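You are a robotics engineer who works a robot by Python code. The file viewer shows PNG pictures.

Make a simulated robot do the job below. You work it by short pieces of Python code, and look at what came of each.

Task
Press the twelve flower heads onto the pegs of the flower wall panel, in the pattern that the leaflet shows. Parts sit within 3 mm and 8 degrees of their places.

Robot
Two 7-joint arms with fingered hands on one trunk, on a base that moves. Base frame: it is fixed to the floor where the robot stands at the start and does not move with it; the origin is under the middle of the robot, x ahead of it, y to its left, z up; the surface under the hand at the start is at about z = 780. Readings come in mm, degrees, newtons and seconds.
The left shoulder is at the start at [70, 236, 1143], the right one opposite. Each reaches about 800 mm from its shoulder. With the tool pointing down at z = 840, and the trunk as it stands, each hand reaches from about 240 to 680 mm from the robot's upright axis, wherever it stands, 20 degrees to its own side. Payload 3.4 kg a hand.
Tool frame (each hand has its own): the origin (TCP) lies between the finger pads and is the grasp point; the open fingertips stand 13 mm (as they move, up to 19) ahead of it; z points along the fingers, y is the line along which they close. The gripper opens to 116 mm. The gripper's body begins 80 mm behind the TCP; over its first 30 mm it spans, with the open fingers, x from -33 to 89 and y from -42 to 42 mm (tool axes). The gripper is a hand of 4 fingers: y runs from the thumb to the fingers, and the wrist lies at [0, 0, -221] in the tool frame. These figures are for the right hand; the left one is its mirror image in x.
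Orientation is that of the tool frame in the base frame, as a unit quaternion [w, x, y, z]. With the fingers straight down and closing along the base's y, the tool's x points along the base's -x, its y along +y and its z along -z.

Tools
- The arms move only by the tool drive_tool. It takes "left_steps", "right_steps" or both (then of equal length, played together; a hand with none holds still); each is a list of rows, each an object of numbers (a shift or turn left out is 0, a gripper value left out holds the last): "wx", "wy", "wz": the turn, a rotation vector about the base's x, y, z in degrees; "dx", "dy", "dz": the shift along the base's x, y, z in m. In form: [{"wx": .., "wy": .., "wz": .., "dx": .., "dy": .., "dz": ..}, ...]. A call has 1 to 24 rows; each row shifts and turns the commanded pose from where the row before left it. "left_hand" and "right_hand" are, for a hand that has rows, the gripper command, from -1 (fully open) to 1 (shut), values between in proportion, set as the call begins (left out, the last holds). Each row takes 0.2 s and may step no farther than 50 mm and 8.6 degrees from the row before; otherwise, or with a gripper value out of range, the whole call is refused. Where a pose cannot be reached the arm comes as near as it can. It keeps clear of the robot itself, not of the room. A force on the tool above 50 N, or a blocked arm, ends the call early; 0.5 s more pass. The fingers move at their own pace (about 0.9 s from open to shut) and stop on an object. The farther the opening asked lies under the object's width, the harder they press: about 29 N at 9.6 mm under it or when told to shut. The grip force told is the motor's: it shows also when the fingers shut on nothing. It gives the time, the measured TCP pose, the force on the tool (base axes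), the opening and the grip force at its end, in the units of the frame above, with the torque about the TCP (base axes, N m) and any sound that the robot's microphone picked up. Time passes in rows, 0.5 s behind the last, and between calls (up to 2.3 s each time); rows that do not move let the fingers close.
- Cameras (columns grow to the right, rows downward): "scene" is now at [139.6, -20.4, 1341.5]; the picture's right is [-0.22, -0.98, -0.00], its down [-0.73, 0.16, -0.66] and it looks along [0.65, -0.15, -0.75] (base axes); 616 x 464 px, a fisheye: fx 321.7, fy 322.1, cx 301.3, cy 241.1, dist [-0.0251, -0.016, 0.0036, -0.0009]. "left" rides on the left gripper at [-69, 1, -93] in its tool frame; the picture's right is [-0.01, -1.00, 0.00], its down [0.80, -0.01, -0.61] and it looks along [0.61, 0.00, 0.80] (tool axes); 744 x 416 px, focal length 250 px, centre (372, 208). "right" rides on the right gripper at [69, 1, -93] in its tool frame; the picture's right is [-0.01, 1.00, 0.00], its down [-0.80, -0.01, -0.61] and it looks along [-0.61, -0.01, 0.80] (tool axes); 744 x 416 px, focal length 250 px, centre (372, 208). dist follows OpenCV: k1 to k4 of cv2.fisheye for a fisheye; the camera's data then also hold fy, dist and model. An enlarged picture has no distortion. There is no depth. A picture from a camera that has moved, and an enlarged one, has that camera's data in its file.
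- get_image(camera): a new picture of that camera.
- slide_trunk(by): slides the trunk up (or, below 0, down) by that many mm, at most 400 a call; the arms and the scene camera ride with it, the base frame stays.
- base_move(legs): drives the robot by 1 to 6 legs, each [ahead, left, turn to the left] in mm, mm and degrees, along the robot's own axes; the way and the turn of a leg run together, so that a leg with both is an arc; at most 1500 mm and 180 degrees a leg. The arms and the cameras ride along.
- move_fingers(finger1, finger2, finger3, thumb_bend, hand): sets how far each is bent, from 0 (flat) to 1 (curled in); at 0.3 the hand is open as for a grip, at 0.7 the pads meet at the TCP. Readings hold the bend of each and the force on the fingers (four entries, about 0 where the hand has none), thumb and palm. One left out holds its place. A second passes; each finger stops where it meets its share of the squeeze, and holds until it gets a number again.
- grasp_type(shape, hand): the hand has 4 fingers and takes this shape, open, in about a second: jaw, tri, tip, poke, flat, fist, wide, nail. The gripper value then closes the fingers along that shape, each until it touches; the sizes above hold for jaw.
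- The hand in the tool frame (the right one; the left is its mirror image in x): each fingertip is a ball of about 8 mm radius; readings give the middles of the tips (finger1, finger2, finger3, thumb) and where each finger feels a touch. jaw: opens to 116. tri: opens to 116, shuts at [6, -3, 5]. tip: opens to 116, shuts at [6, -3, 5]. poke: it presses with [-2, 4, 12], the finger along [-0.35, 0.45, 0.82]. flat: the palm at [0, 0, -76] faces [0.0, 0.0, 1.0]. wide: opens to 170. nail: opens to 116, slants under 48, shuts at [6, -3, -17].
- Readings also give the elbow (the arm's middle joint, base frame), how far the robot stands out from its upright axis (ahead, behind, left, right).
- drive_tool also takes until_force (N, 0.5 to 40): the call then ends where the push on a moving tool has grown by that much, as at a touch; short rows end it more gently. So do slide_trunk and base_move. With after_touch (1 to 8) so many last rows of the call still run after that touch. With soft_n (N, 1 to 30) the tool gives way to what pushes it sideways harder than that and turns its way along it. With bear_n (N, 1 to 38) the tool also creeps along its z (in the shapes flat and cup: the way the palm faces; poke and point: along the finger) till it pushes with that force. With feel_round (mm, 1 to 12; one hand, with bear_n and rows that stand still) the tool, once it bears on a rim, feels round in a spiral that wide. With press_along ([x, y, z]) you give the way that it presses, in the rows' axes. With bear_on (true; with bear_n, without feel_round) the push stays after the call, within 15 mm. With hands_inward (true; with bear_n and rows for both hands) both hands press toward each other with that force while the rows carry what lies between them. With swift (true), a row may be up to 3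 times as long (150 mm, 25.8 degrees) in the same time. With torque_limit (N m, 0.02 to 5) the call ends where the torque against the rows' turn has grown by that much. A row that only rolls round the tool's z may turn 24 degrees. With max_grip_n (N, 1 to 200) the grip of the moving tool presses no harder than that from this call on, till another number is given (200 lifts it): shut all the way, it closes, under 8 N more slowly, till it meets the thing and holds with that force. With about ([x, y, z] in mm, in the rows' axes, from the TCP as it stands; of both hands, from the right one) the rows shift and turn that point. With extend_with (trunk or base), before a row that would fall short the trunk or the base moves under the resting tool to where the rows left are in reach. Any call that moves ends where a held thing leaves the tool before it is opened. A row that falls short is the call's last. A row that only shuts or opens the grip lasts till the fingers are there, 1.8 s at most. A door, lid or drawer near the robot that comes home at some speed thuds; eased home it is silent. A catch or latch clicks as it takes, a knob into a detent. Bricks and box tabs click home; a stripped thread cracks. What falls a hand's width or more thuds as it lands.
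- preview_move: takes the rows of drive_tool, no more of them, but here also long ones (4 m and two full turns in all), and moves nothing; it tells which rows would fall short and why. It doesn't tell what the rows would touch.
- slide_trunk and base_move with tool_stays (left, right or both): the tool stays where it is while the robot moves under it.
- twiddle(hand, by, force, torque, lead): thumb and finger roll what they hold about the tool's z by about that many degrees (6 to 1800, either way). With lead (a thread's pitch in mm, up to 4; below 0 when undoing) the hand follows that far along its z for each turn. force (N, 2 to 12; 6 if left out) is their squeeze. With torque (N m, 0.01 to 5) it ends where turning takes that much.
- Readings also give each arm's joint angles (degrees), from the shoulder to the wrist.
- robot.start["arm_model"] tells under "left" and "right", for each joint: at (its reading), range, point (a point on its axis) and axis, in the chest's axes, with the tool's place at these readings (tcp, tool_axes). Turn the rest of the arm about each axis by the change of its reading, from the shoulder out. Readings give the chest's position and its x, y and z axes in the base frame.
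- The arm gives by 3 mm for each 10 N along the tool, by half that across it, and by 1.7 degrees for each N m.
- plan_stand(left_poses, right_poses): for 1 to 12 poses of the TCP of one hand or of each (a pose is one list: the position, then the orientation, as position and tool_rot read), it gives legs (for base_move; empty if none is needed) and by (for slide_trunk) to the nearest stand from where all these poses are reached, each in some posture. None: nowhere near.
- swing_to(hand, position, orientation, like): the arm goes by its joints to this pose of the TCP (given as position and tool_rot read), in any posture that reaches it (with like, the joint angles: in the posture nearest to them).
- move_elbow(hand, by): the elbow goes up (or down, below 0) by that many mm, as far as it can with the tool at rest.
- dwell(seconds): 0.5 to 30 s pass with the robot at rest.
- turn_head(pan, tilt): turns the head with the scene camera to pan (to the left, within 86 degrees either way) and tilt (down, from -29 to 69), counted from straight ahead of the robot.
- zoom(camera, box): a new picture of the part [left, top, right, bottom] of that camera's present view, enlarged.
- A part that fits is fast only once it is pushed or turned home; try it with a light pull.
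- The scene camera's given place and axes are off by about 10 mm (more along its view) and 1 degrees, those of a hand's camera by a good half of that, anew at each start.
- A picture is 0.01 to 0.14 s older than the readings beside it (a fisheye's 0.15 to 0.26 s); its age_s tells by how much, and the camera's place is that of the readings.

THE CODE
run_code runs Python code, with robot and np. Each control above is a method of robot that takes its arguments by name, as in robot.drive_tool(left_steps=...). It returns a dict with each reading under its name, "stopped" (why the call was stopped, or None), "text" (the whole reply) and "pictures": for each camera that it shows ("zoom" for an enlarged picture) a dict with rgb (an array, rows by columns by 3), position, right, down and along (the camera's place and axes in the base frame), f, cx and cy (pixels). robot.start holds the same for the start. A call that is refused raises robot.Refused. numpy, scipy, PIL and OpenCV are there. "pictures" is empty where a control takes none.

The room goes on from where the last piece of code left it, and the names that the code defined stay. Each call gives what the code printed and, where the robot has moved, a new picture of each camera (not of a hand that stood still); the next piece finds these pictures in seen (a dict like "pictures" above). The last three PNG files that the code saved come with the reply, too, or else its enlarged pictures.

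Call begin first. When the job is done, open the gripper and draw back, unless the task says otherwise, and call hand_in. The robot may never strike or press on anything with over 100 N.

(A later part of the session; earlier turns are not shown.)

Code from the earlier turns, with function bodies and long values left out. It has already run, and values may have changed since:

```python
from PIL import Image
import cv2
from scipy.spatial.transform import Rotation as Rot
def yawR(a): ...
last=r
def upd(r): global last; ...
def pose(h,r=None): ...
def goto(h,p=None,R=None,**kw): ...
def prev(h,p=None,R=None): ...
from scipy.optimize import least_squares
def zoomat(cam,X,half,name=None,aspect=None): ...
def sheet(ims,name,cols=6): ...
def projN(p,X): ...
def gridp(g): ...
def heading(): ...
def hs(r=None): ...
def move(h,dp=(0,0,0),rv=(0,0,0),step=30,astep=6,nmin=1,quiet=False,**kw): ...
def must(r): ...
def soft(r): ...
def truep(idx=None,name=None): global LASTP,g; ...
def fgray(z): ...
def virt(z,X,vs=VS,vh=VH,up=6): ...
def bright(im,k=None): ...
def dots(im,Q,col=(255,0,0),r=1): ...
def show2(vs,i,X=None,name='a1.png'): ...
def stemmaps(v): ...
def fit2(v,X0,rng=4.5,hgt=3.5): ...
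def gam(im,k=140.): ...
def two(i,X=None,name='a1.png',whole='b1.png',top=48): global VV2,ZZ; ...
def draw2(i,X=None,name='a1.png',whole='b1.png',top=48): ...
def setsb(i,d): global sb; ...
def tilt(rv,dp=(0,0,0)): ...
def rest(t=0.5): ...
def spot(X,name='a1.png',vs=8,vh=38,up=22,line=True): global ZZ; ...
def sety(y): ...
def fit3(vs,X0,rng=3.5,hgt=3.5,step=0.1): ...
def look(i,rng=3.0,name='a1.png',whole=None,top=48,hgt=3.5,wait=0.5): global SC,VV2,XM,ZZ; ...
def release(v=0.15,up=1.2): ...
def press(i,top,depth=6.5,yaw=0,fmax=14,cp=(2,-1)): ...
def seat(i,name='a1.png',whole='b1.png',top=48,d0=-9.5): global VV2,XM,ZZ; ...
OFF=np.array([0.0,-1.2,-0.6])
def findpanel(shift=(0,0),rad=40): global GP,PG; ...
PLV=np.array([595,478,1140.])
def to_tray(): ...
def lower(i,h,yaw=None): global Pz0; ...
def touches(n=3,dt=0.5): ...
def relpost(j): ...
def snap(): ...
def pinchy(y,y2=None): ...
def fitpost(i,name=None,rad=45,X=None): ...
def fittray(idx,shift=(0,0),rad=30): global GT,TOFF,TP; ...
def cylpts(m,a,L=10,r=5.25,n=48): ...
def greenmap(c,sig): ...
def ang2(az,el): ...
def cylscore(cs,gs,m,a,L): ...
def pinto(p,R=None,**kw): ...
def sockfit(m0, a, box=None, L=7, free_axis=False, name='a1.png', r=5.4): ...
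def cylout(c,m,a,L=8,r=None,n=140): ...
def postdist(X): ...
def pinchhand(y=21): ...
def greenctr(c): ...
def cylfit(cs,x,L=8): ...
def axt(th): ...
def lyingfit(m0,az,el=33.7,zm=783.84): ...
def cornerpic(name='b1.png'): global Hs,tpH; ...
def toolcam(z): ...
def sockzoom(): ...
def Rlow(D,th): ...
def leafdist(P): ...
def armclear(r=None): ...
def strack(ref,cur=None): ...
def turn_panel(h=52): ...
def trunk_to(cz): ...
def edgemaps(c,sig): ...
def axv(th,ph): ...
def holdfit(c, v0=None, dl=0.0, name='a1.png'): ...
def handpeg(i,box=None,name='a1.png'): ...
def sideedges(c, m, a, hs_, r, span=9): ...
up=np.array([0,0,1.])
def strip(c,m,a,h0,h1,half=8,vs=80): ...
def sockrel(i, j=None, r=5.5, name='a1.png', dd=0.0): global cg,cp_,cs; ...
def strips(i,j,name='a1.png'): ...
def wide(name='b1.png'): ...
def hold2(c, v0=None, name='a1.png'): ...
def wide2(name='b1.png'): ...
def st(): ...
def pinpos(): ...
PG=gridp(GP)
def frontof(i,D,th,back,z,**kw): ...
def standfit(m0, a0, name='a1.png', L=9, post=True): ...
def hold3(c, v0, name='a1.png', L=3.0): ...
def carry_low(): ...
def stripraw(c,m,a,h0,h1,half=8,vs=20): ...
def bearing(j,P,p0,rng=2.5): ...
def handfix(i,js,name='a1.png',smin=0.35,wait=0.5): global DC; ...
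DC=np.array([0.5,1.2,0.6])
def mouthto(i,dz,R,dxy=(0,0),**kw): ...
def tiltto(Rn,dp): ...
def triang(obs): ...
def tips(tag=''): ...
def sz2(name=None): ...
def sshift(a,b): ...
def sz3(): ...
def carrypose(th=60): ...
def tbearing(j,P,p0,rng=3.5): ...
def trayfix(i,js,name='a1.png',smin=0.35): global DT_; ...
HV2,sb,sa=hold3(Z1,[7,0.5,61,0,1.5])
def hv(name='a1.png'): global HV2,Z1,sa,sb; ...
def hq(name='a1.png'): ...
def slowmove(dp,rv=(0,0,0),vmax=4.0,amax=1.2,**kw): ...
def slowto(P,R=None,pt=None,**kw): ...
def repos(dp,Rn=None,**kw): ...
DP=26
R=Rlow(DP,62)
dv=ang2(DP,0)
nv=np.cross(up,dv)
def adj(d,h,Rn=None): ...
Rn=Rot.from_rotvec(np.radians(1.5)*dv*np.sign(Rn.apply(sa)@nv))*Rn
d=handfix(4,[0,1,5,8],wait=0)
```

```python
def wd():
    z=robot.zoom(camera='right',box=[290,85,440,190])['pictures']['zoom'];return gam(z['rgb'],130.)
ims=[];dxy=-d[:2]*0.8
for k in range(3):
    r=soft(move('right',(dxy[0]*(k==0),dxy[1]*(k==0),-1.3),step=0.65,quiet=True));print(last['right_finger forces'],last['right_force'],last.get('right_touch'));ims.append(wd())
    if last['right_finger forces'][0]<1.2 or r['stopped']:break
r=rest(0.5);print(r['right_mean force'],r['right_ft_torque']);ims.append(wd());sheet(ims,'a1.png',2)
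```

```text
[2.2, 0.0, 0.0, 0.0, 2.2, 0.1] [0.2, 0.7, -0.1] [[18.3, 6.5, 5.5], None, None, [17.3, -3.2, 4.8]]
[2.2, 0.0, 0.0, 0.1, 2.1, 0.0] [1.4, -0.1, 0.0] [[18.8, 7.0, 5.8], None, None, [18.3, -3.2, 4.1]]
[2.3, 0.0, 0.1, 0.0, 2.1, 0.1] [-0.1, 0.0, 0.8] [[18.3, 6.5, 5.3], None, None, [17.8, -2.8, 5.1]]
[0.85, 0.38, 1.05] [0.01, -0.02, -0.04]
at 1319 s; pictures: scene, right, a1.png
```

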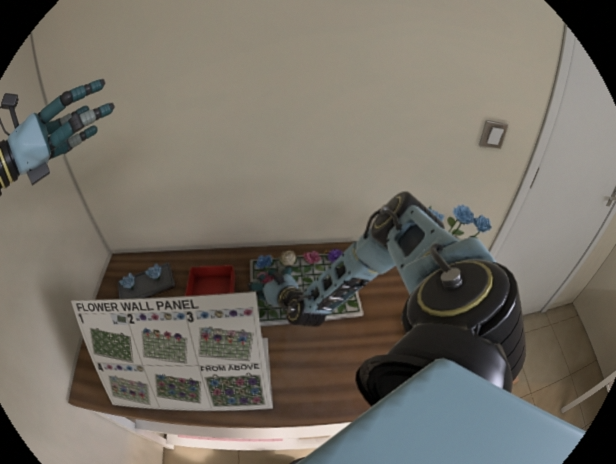

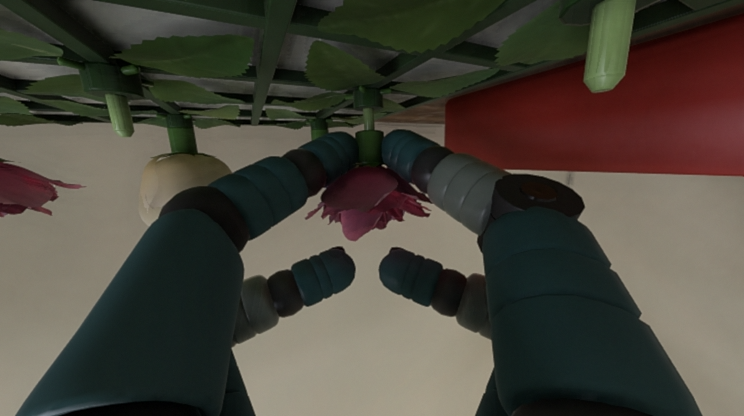

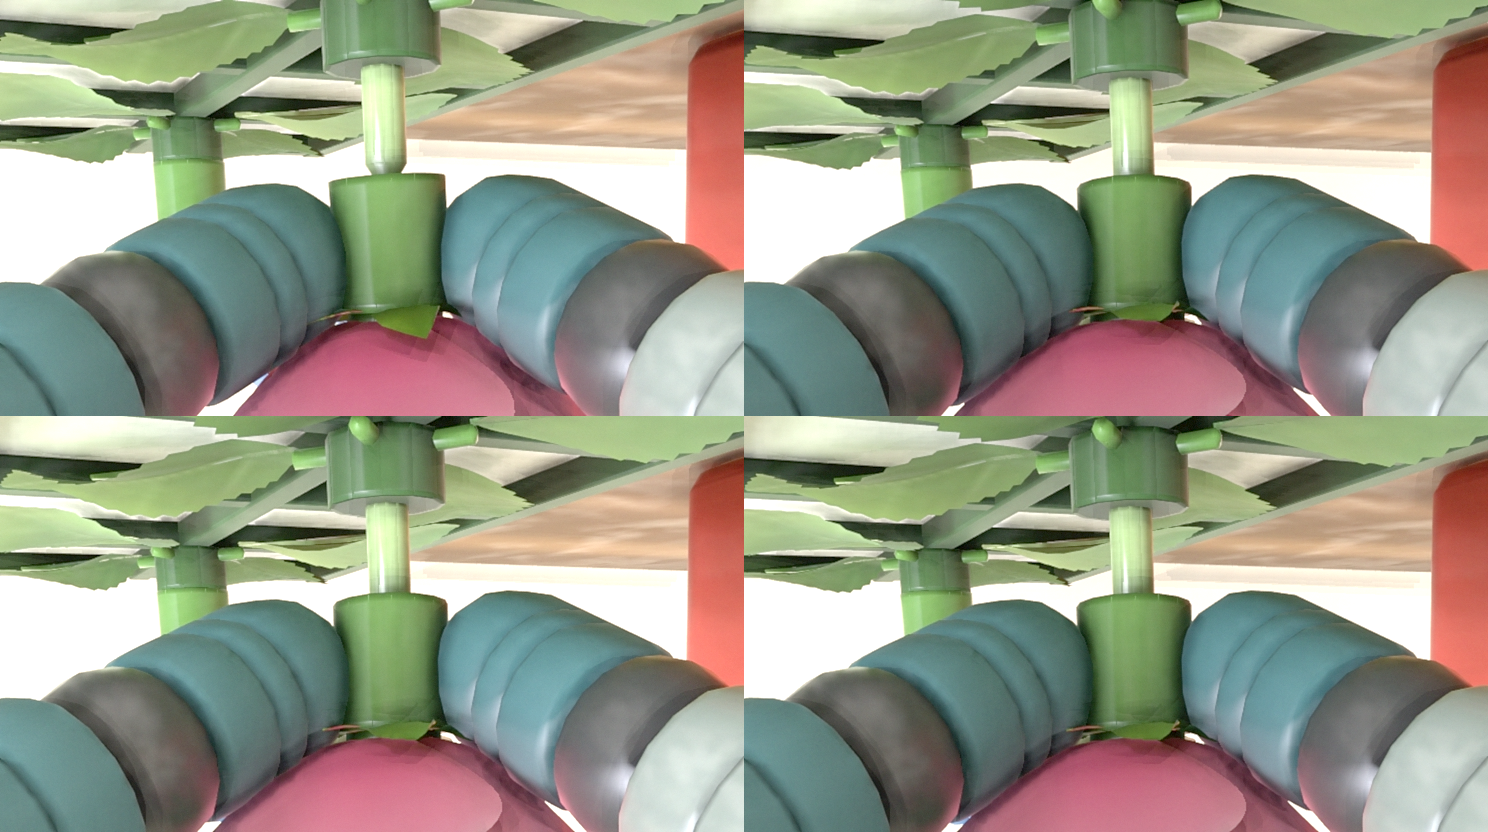

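```python
ims=[]
for k in range(2):
    r=soft(move('right',0.7*dv*(k==0)+[0,0,-1.2],step=0.65,quiet=True));r=rest(0.5);print(last['right_finger forces'],r['right_mean force'],last.get('right_touch'));ims.append(wd())
    if last['right_finger forces'][0]<1.2 or r['stopped']:break
sheet(ims,'a1.png',2);hq('b1.png')
```

```text
[3.7, 0.0, 0.0, 0.0, 2.4, 0.1] [-0.27, 1.4, 0.7] [[18.9, 5.1, 4.6], None, None, [18.3, -4.9, 4.6]]
[2.3, 0.0, 0.0, 0.0, 4.1, 0.0] [1.43, -1.92, 1.15] [[18.3, 5.2, 4.2], None, None, [18.0, -4.0, 5.6]]
w 7.8 g 3.2 ff [2.3, 0.0, 0.0, 0.0, 4.1, 0.0] tips [[18.7, 13.4, 4.6], [-19.0, 12.5, -21.2], [-19.1, -11.9, -19.7], [18.3, -10.1, 5.0]] touch [[18.3, 5.2, 4.2], None, None, [18.0, -4.0, 5.6]]
   hold h0 7.12 y 1.55 theta 63.8 roll 1.6 dl 10.71 score 0.17 mouth [29.82  1.35 -1.86]
at 1323 s; pictures: scene, a1.png, b1.png
```

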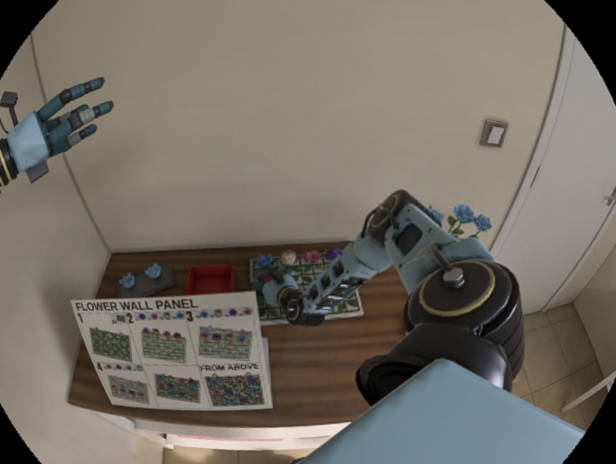

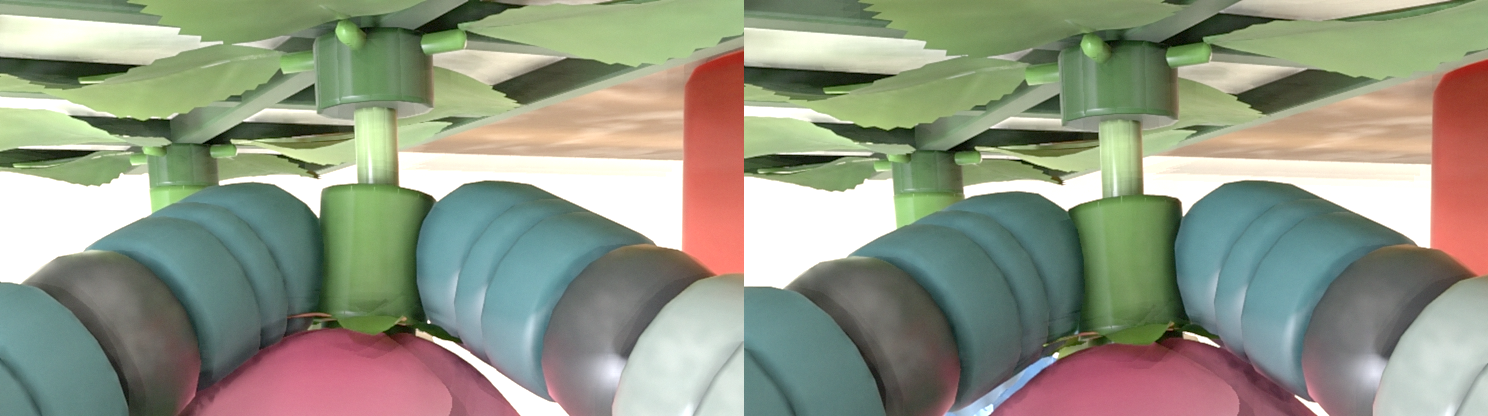

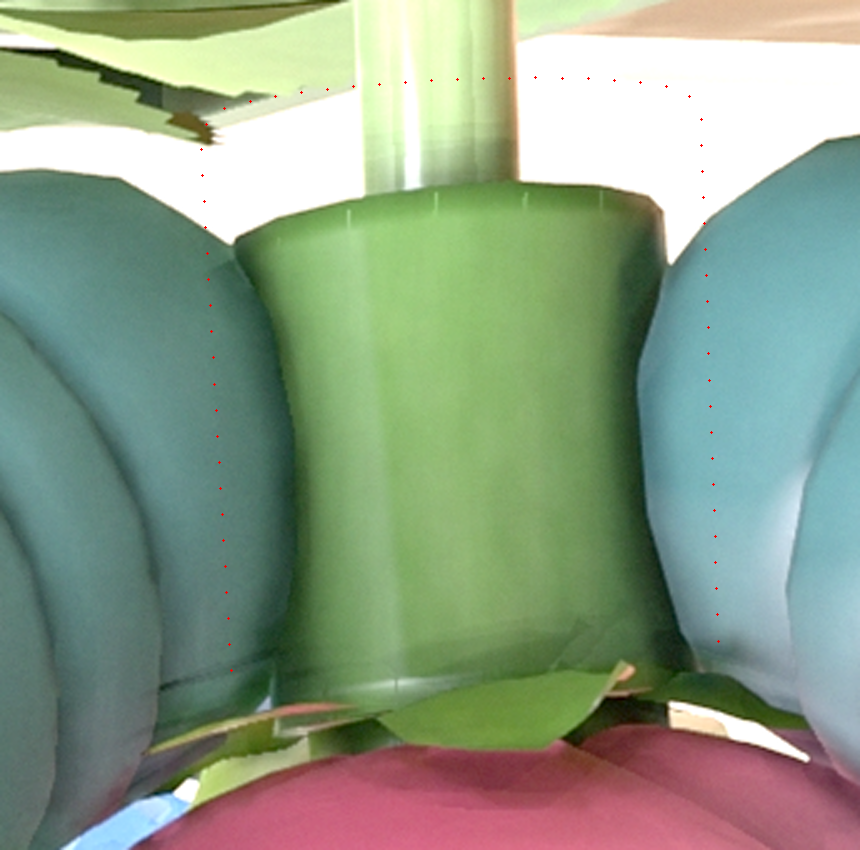

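```python
ims=[]
r=soft(move('right',-0.4*nv+0.4*dv+[0,0,-2.2],step=0.8,quiet=True));print(last['right_finger forces'],last['right_force'],last.get('right_touch'));ims.append(wd());ims.append(wide2(None));sheet(ims,'a1.png',2)
```

```text
[2.7, 0.0, 0.0, 0.0, 1.8, 0.0] [-1.2, 0.1, 2.7] [[19.2, 3.7, 4.9], None, None, [19.3, -6.8, 5.3]]
at 1324 s; pictures: scene, a1.png
```

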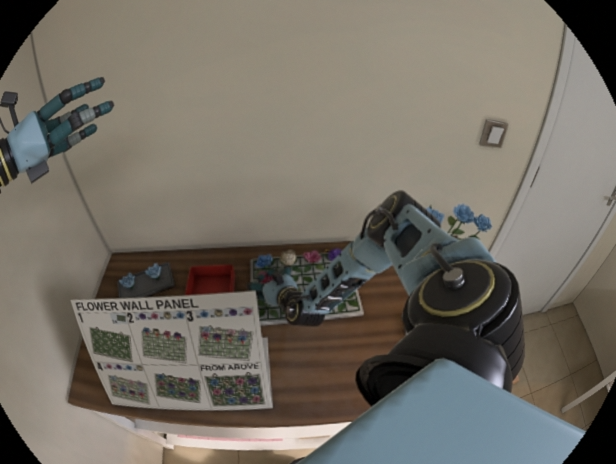

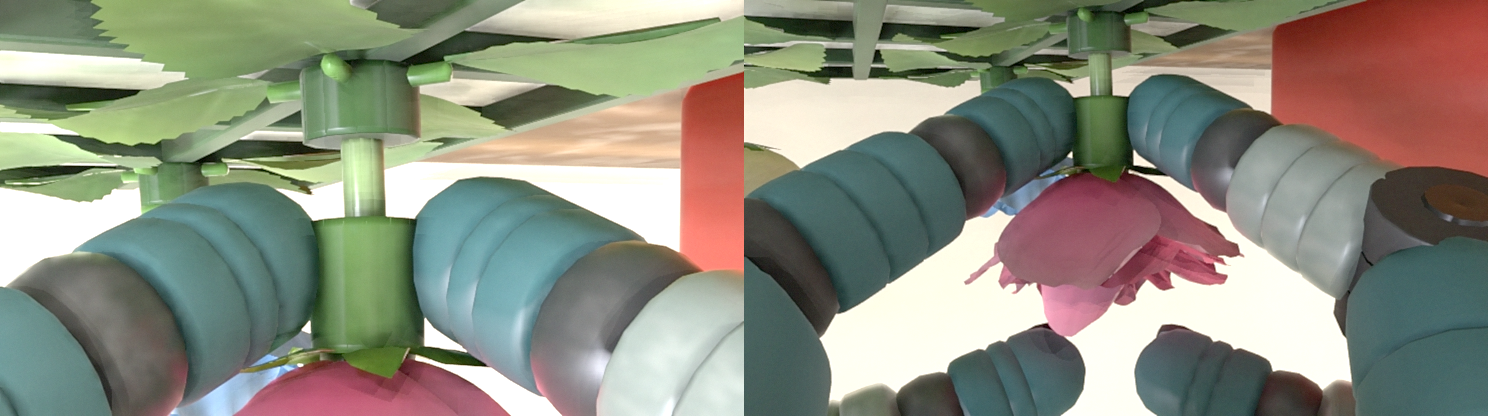

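```python
ims=[]
for k in range(4):
    r=soft(move('right',[0,0,-1.3],step=0.7,quiet=True));f=last['right_finger forces'];print(f,last['right_force'],last.get('right_touch'));ims.append(wide2(None))
    if f[1]+f[2]>0.8 or f[0]+f[4]<1.5 or r['stopped']:break
sheet(ims,'a1.png',2);Image.fromarray(wd()).save('b1.png')
```

```text
[2.5, 0.1, 0.0, 0.1, 1.9, 0.0] [-0.7, 0.9, 2.2] [[19.2, 5.1, 4.4], None, None, [17.5, -5.7, 5.6]]
[2.8, 0.0, 0.1, 0.1, 1.6, 0.0] [-1.6, 0.3, 2.3] [[19.4, 5.1, 5.7], None, None, [19.2, -4.5, 5.1]]
[0.6, 0.0, 0.0, 0.0, 1.6, 0.0] [-0.2, -1.4, 0.3] [[18.7, 5.7, 5.3], None, None, [18.2, -4.1, 5.9]]
[1.7, 0.0, 0.0, 0.0, 2.9, 0.0] [1.7, -0.8, 0.6] [[17.8, 5.7, 4.3], None, None, [18.0, -3.8, 3.3]]
at 1327 s; pictures: scene, right, a1.png, b1.png
```

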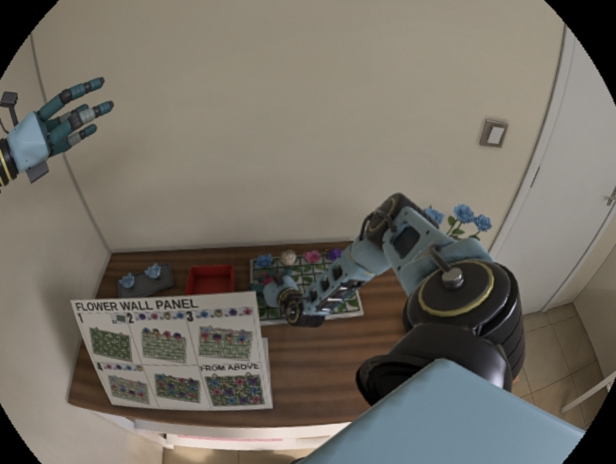

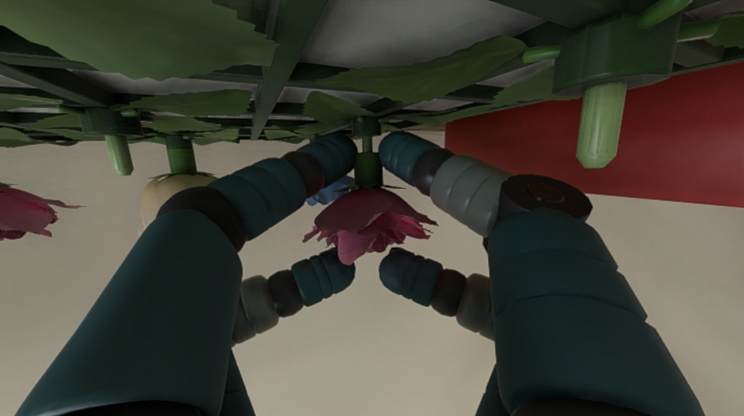

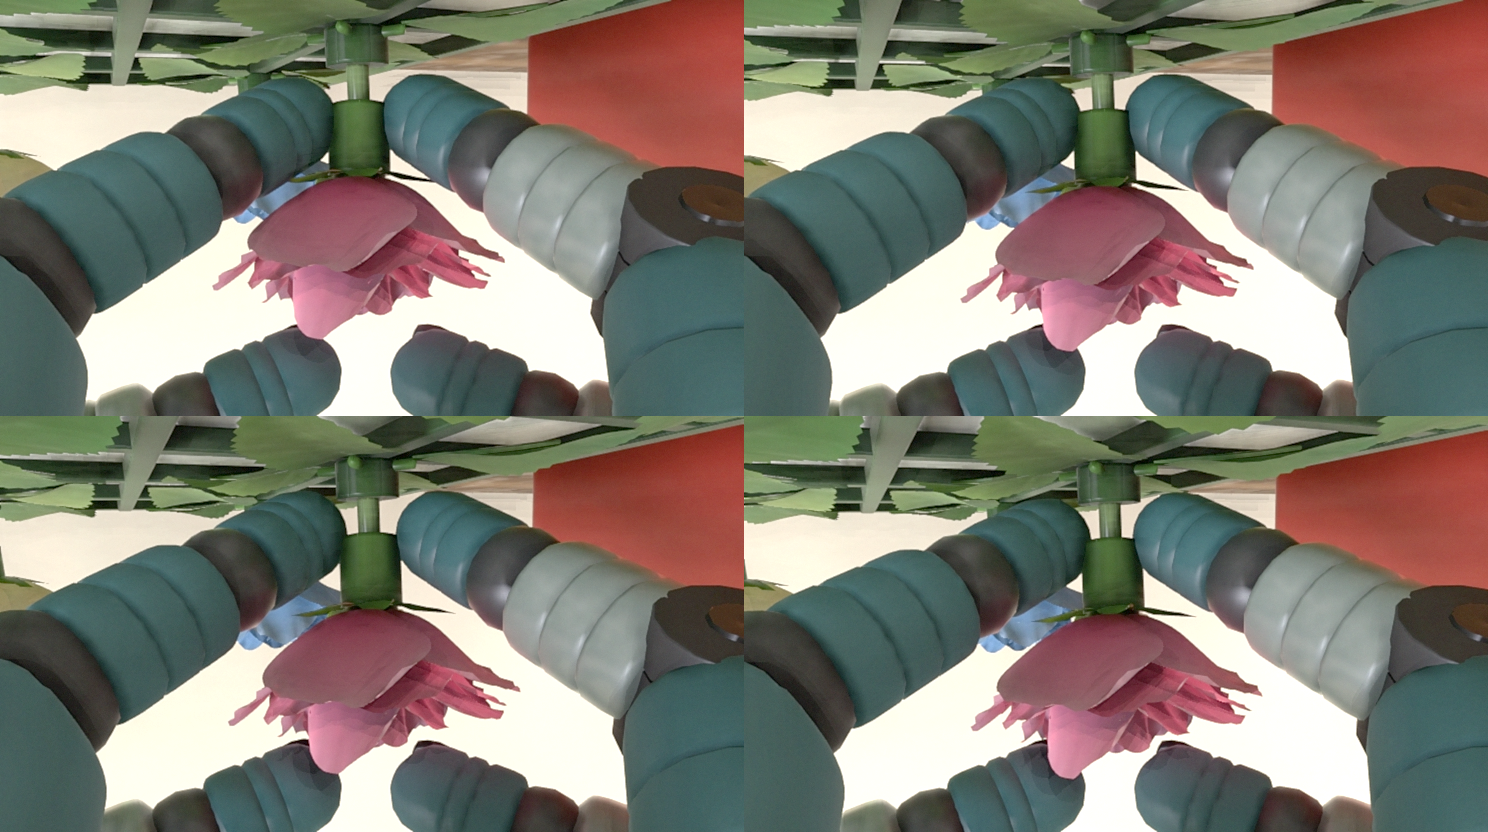

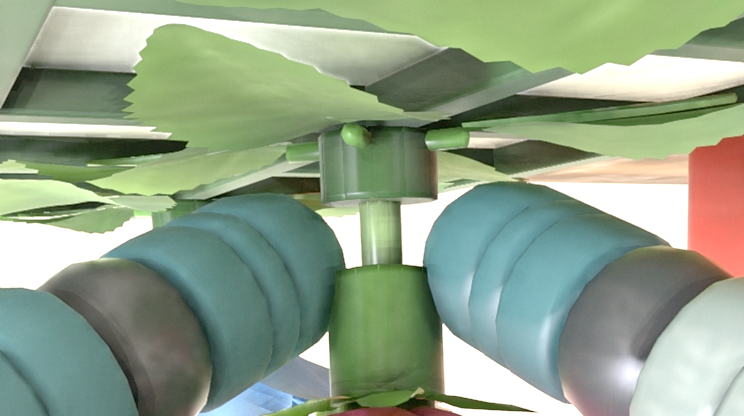

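```python
pinchy(16);ims=[wide2(None)]
soft(move('right',(0,0,6),step=2,quiet=True));pinchy(21);ims.append(wide2(None))
must(move('right',-18*dv+[0,0,2],step=3,quiet=True,until_force=2.5));ims.append(wide2(None));armclear()
P=pinpos();must(pinto(P-16*dv+[0,0,4],Rlow(DP+6,54),step=4,astep=2,quiet=True,until_force=2.5));armclear();ims.append(wide2(None));sheet(ims,'a1.png',2)
```

```text
w 20.4 g 0.4 ff [0.1, 0.0, 0.4, 0.0, 0.1, 0.0] tips [[18.8, 17.7, 3.7], [-19.0, 12.5, -21.2], [-18.8, -12.1, -21.2], [17.7, -17.6, 4.1]] touch [None, None, [-13.5, -9.2, -12.1], None]
w 27.1 g 0.0 ff [0.1, 0.0, 0.0, 0.0, 0.0, 0.1] tips [[18.7, 20.9, 5.3], [-19.0, 12.5, -21.2], [-18.8, -12.1, -21.2], [18.4, -21.3, 4.3]] touch None
   elbow [ 556.2  -28.2 1195.3] wrist [582. 125. 931.] forearm-leaflet 106 joints [52.4, 57.3, -116.4, 83.5, -32.8, -55.2, 55.3]
   elbow [ 559.9  -54.  1224.6] wrist [596. 116. 967.] forearm-leaflet 111 joints [58.4, 64.4, -118.2, 90.9, -26.8, -42.5, 44.3]
at 1334 s; pictures: scene, right, a1.png
```

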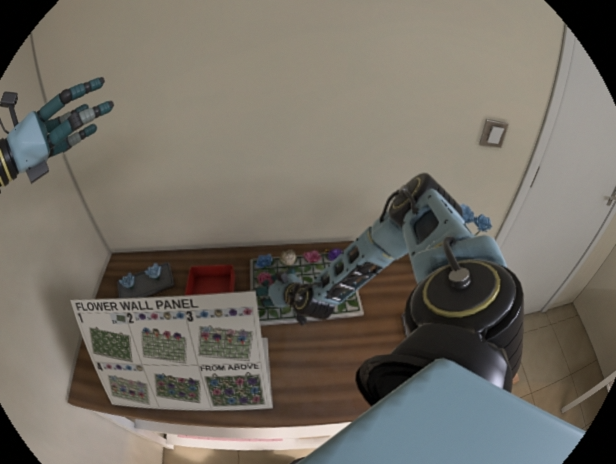

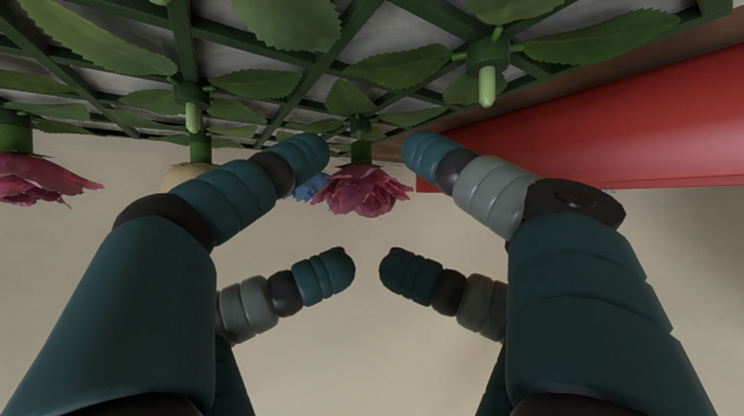

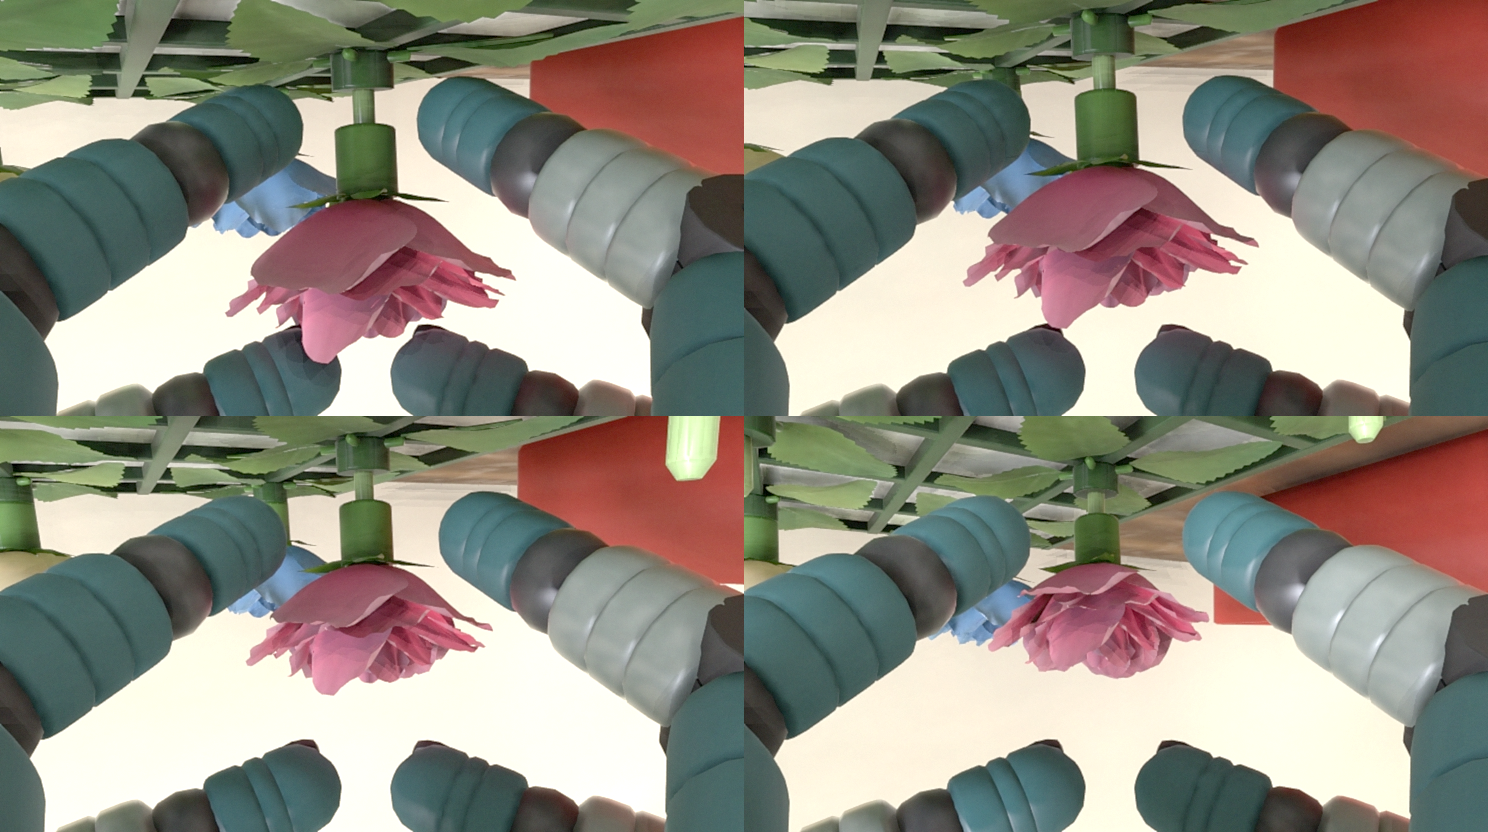

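```python
import inspect
dv=ang2(32,0);print(pinpos(),dv)
must(move('right',-8*dv,step=4,quiet=True,until_force=2))
must(move('right',(0,0,55),step=5,until_force=2));hs();armclear()
print(prev('right',[765,215,900],yawR(0)))
```

```text
[741.63 206.09 818.69] [0.85 0.53 0.  ]
right pos [741.4 205.1 892.2] rot [ 14.94 -52.64  29.63] F [0.3, 1.0, 0.4] w 27.6 g 0.0 stop None
w 27.6 g 0.0 ff [0.1, 0.1, 0.0, 0.0, 0.0, 0.1] tips [[18.7, 20.9, 5.3], [-19.0, 12.5, -21.2], [-18.8, -12.1, -21.2], [18.4, -21.3, 4.3]] touch None
   elbow [ 558.7  -83.6 1256.7] wrist [ 589.  111. 1022.] forearm-leaflet 109 joints [65.2, 73.6, -118.5, 103.4, -20.7, -42.9, 33.9]
every row is in reach
right fingertips at the last pose, as now bent (base frame): [[746.0, 236.0, 895.0], [784.0, 227.0, 921.0], [784.0, 203.0, 921.0], [747.0, 194.0, 896.0]]
at 1338 s; pictures: scene, right
```

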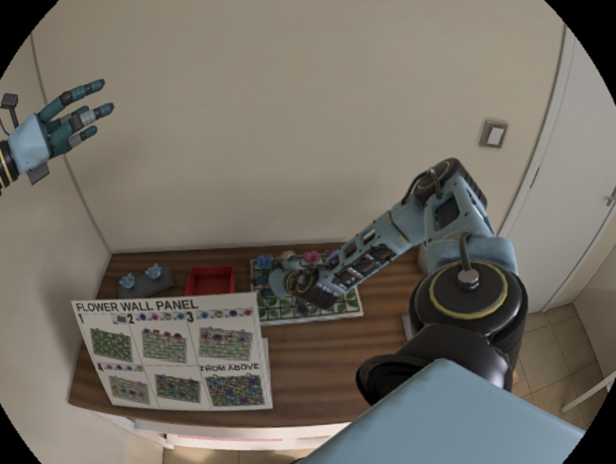

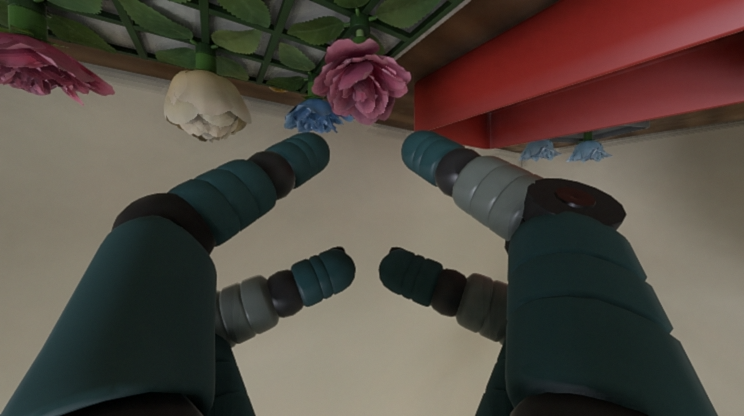

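```python
rest()
z=zoomat('right',PG[4]+[0,0,12],85,'a1.png');print(z['position'])
Image.fromarray(cv2.resize(gam(z['rgb'],150.),None,fx=1.5,fy=1.5)).save('a1.png')
z=zoomat('scene',PG[4]+[0,0,12],51,'b1.png')
```

```text
[643.3 145.1 889.1]
at 1338 s; pictures: scene, a1.png, b1.png
```

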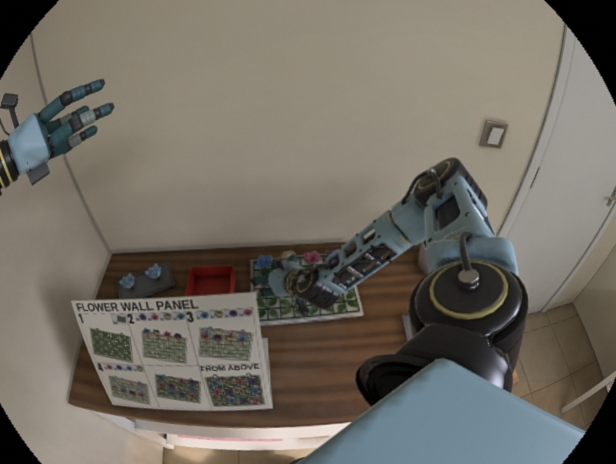

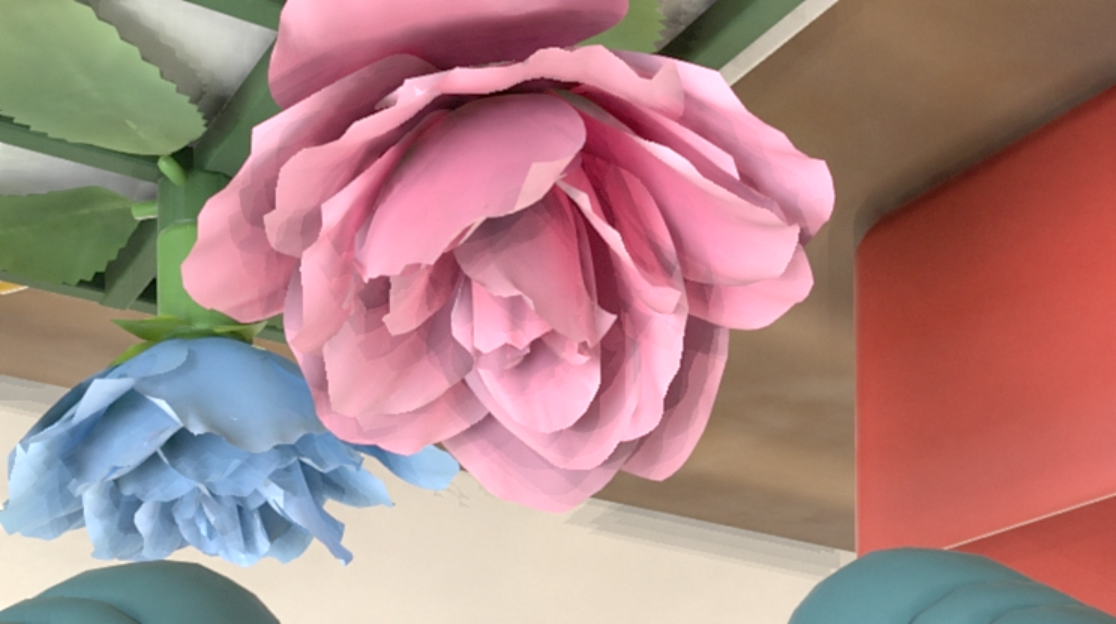

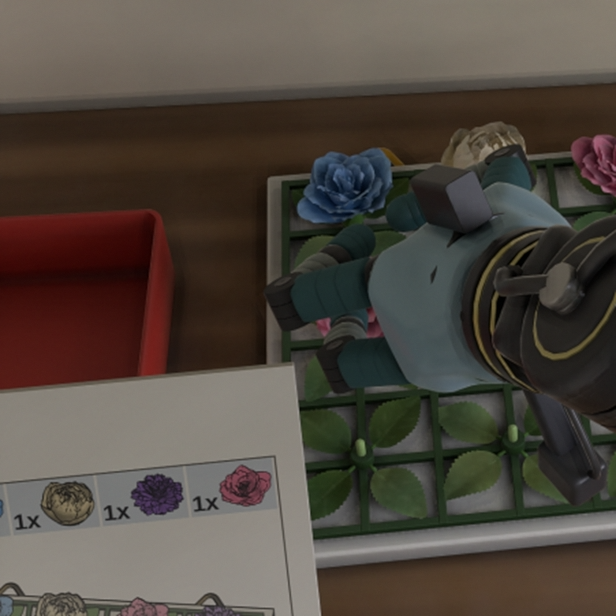

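```python
print(pose('left'),PLV, heading())
try: print(RLV.as_quat())
except Exception as e: print(e)
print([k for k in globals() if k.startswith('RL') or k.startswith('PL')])
must(move('right',(0,0,20),step=10,quiet=True))
must(goto('right',[730,90,915],yawR(0),step=20,astep=6));armclear()
rest();z=zoomat('scene',PG[4]+[0,0,12],30,'b1.png')
print(z['position'])
```

```text
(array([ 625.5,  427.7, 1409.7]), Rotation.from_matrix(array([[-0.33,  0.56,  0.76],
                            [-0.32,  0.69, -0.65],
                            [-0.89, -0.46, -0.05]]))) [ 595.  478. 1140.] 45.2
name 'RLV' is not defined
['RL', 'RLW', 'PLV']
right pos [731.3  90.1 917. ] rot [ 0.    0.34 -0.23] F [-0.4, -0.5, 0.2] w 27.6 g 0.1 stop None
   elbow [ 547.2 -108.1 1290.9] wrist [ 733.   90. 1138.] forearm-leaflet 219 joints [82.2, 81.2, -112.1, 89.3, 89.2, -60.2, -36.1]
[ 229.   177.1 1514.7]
at 1342 s; pictures: scene, right, b1.png
```

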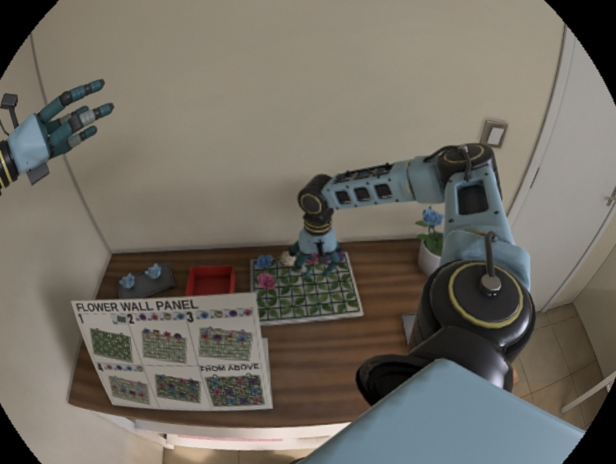

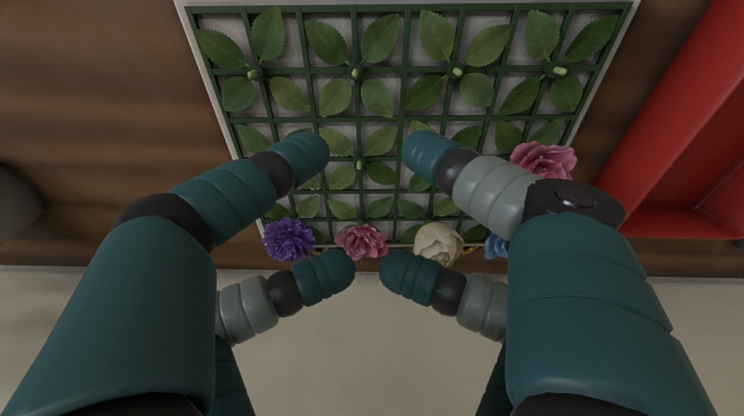

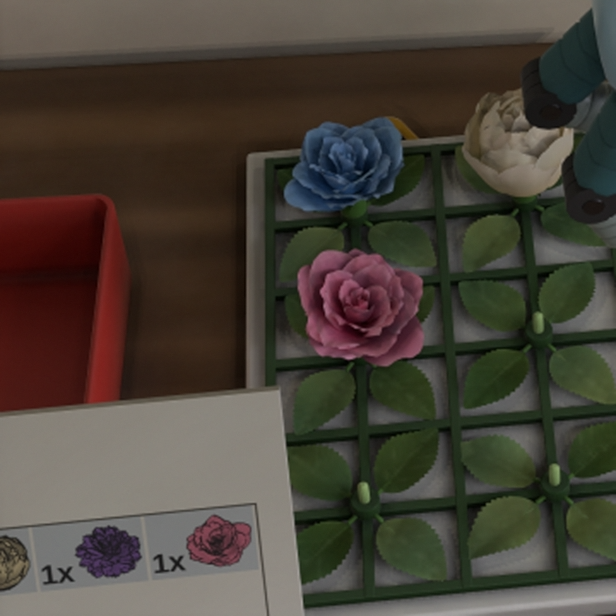

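```python
trunk_to(1040)
print(pose('left')[0]);armclear()
upd(robot.turn_head(pan=-50,tilt=34))
rest()
spot(PG[4],'a1.png')
```

```text
chest 1040.4 left [ 625.9  426.9 1139.6]
[ 625.9  426.9 1139.6]
   elbow [ 532.6 -132.3 1050.4] wrist [ 733.   90. 1138.] forearm-leaflet 217 joints [107.7, 87.5, -91.0, 96.1, 92.7, -106.5, -35.7]
at 1348 s; pictures: scene, left, a1.png
```

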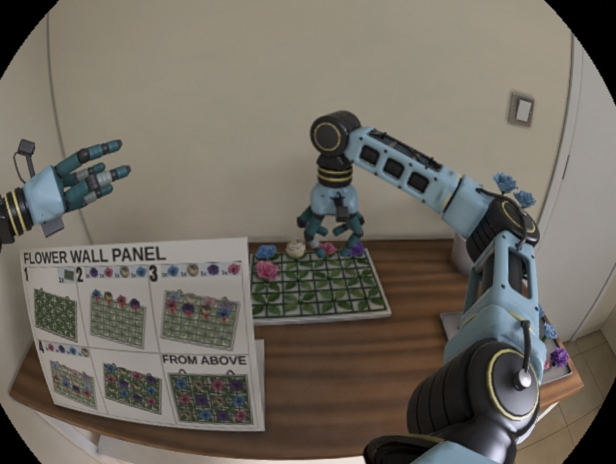

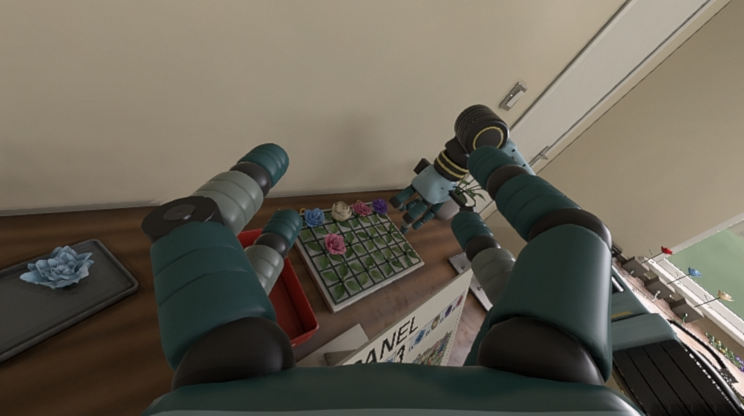

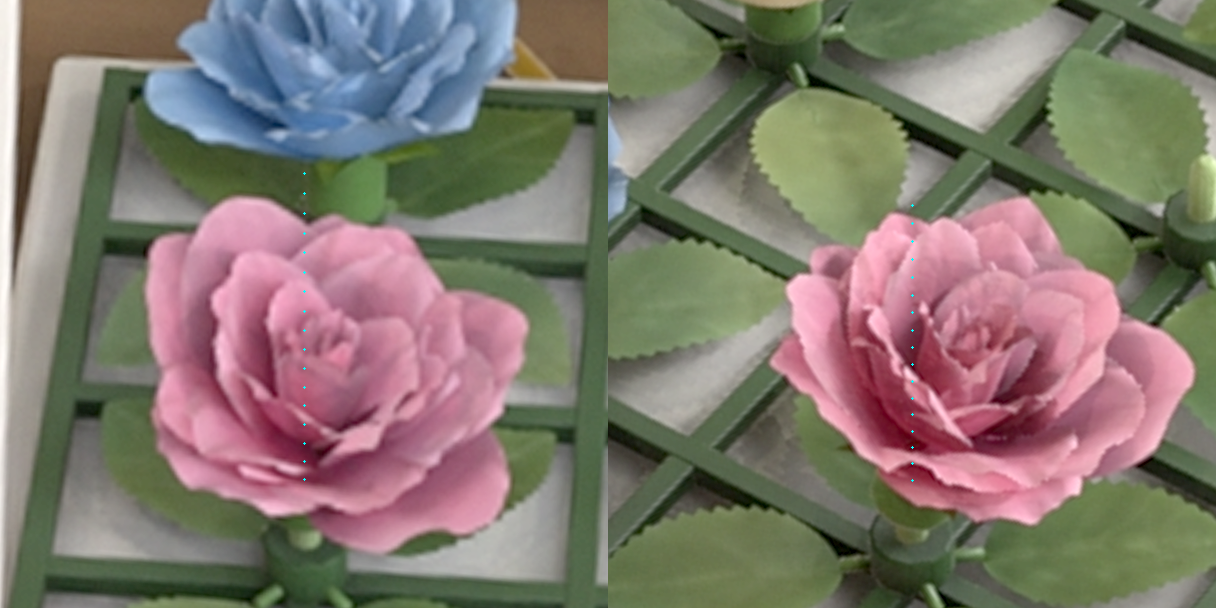

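```python
V=[virt(z,PG[4],vs=8,vh=38,up=22) for z in ZZ]
def tri2(V,U):
    o=least_squares(lambda X:np.concatenate([projN(v,X)-np.array(u) for v,u in zip(V,U)]),PG[4]+[0,0,30.]);return o.x,o.fun
X,res=tri2(V,[(325,335),(372,320)]);print(X-PG[4],res)
b=X-PG[4];print('lean',np.degrees(np.arctan2(np.hypot(*b[:2]),b[2])),'dir',np.degrees(np.arctan2(b[1],b[0])))
```

```text
[-7.69 -3.23 29.96] [ 1.27 -2.19  0.55  2.45]
lean 15.561675630780053 dir -157.24931863269646
at 1348 s; pictures: none, as the robot has not moved
```

```python
g_=findpanel()
upd(robot.grasp_type(shape='poke',hand='right'));hs()
print(prev('right',[765,218,885],yawR(0)))
must(goto('right',[750,170,900],yawR(0),step=20,quiet=True));armclear()
must(goto('right',[765,218,885],yawR(0),step=12,quiet=True));armclear();rest()
TPn=truep();print(TPn[0]-pose('right')[0],(TPn[1]*pose('right')[1].inv()).as_rotvec(degrees=True));hs()
spot(PG[4],'a1.png',vs=6,vh=50,up=30)
```

```text
panel [771.09 117.33 813.08  -0.73] moved [-0.01 -0.93  0.    0.01] inliers 14 of 14 res 0.82
w 0.0 g 0.1 ff [0.0, 0.1, 0.1, 0.1, 0.0, 0.0] tips [[19.1, 12.1, -20.9], [-19.0, 12.5, -21.2], [-18.8, -12.1, -21.2], [2.8, -0.7, 5.2]] touch None
every row is in reach
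right fingertips at the last pose, as now bent (base frame): [[745.0, 231.0, 905.0], [783.0, 231.0, 905.0], [783.0, 207.0, 905.0], [762.0, 219.0, 878.0]]
   elbow [ 568.7  -69.7 1067.4] wrist [ 749.  172. 1120.] forearm-leaflet 173 joints [108.4, 72.7, -98.1, 86.4, 94.6, -99.8, -31.1]
   elbow [ 579.5  -30.  1069.4] wrist [ 765.  217. 1105.] forearm-leaflet 153 joints [104.7, 63.5, -97.9, 77.3, 94.8, -96.6, -31.6]
bars off [-0.1  -0.71 -0.69] score 0.50 n 283
[ 0.57  1.51 -0.85] [ 0.13 -0.05 -0.1 ]
w 0.0 g 0.1 ff [0.0, 0.0, 0.0, 0.1, 0.0, 0.0] tips [[19.1, 12.1, -20.9], [-19.0, 12.5, -21.2], [-18.8, -12.1, -21.2], [0.2, 0.5, 5.9]] touch None
at 1353 s; pictures: scene, right, a1.png
```

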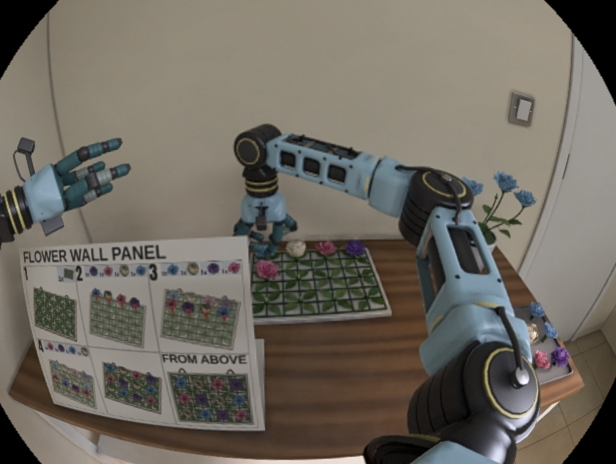

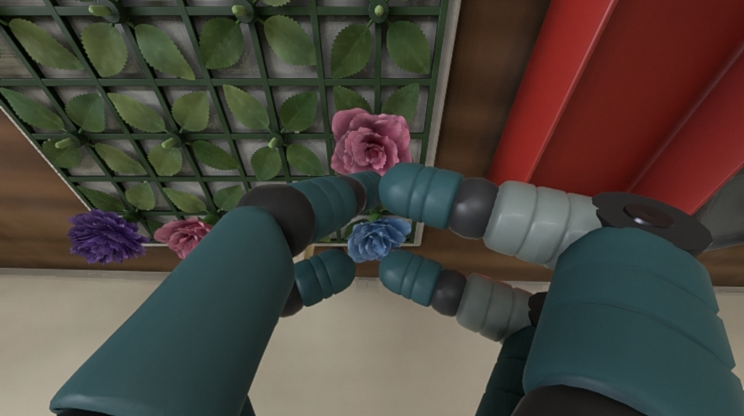

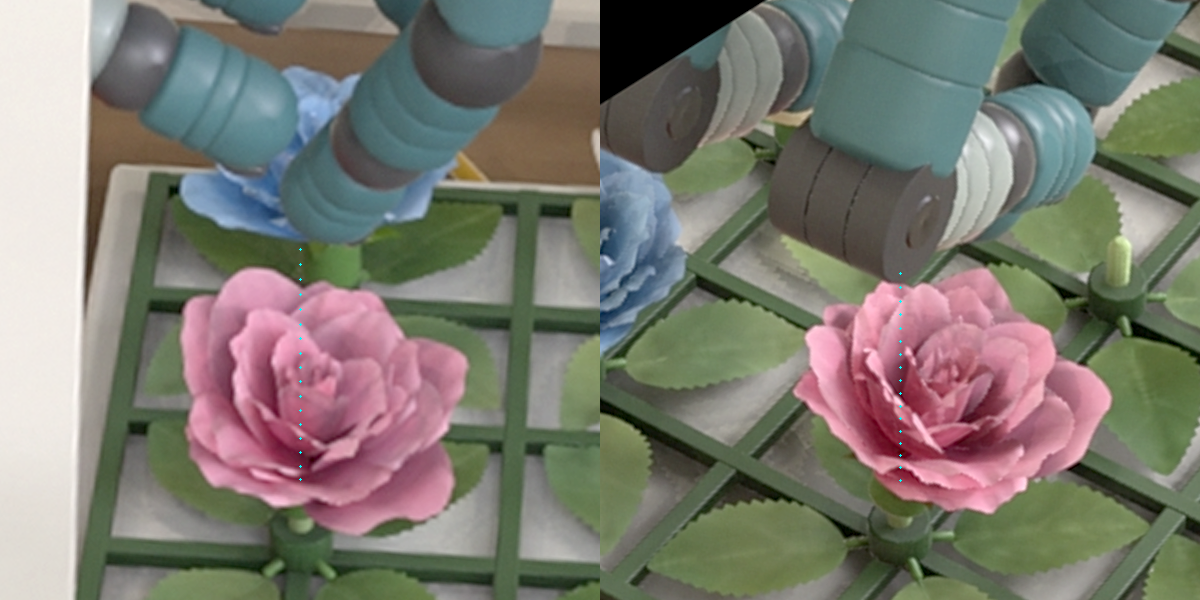

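```python
GP=g_;PG=gridp(GP);R=yawR(0)
T4=PG[4]+OFF-R.apply([1,-0.3,0]);ld=ang2(23,0);print(T4)
t=T4-8.3*ld
must(goto('right',[t[0],t[1],866],R,step=4,quiet=True,until_force=1.5));rest();hs()
for k in range(14):
    r=move('right',(0,0,-0.9),step=0.9,quiet=True);f=max(last['right_finger forces']);print(pose('right')[0],last['right_force'],last['right_finger forces'])
    if f>0.45:break
rest();hs();spot(PG[4],'a1.png',vs=6,vh=50,up=30)
```

```text
[773.43 221.42 812.48]
w 0.0 g 0.2 ff [0.1, 0.0, 0.0, 0.1, 0.1, 0.1] tips [[19.1, 12.1, -20.9], [-19.0, 12.5, -21.2], [-18.8, -12.1, -21.2], [0.2, 0.5, 5.9]] touch None
[767.5 220.1 863.7] [0.7, -0.1, -0.2] [0.1, 0.0, 0.0, 0.0, 0.0, 0.1]
[768.6 219.2 863. ] [0.4, 0.4, 0.0] [0.0, 0.0, 0.1, 0.1, 0.0, 0.1]
[767.6 218.1 863.5] [0.3, -0.4, -0.1] [0.0, 0.1, 0.0, 0.0, 0.1, 0.0]
[766.5 219.5 862.7] [0.3, 0.3, -0.3] [0.0, 0.1, 0.0, 0.1, 0.0, 0.0]
[766.5 219.5 862.5] [0.0, 0.4, 0.6] [0.0, 0.0, 0.0, 0.1, 0.0, 0.1]
[767.5 218.9 859.8] [-0.3, 0.6, -0.1] [0.0, 0.0, 0.0, 0.0, 0.0, 0.1]
[765.9 218.  859.4] [0.2, -0.1, 0.4] [0.0, 0.0, 0.0, 0.0, 0.9, 0.0]
w 0.0 g 0.1 ff [0.0, 0.0, 0.0, 0.1, 1.2, 0.0] tips [[19.1, 12.1, -20.9], [-19.0, 12.5, -21.2], [-18.8, -12.1, -21.2], [0.2, 0.5, 5.9]] touch [None, None, None, [2.6, -1.0, 16.5]]
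at 1359 s; pictures: scene, right, a1.png
```

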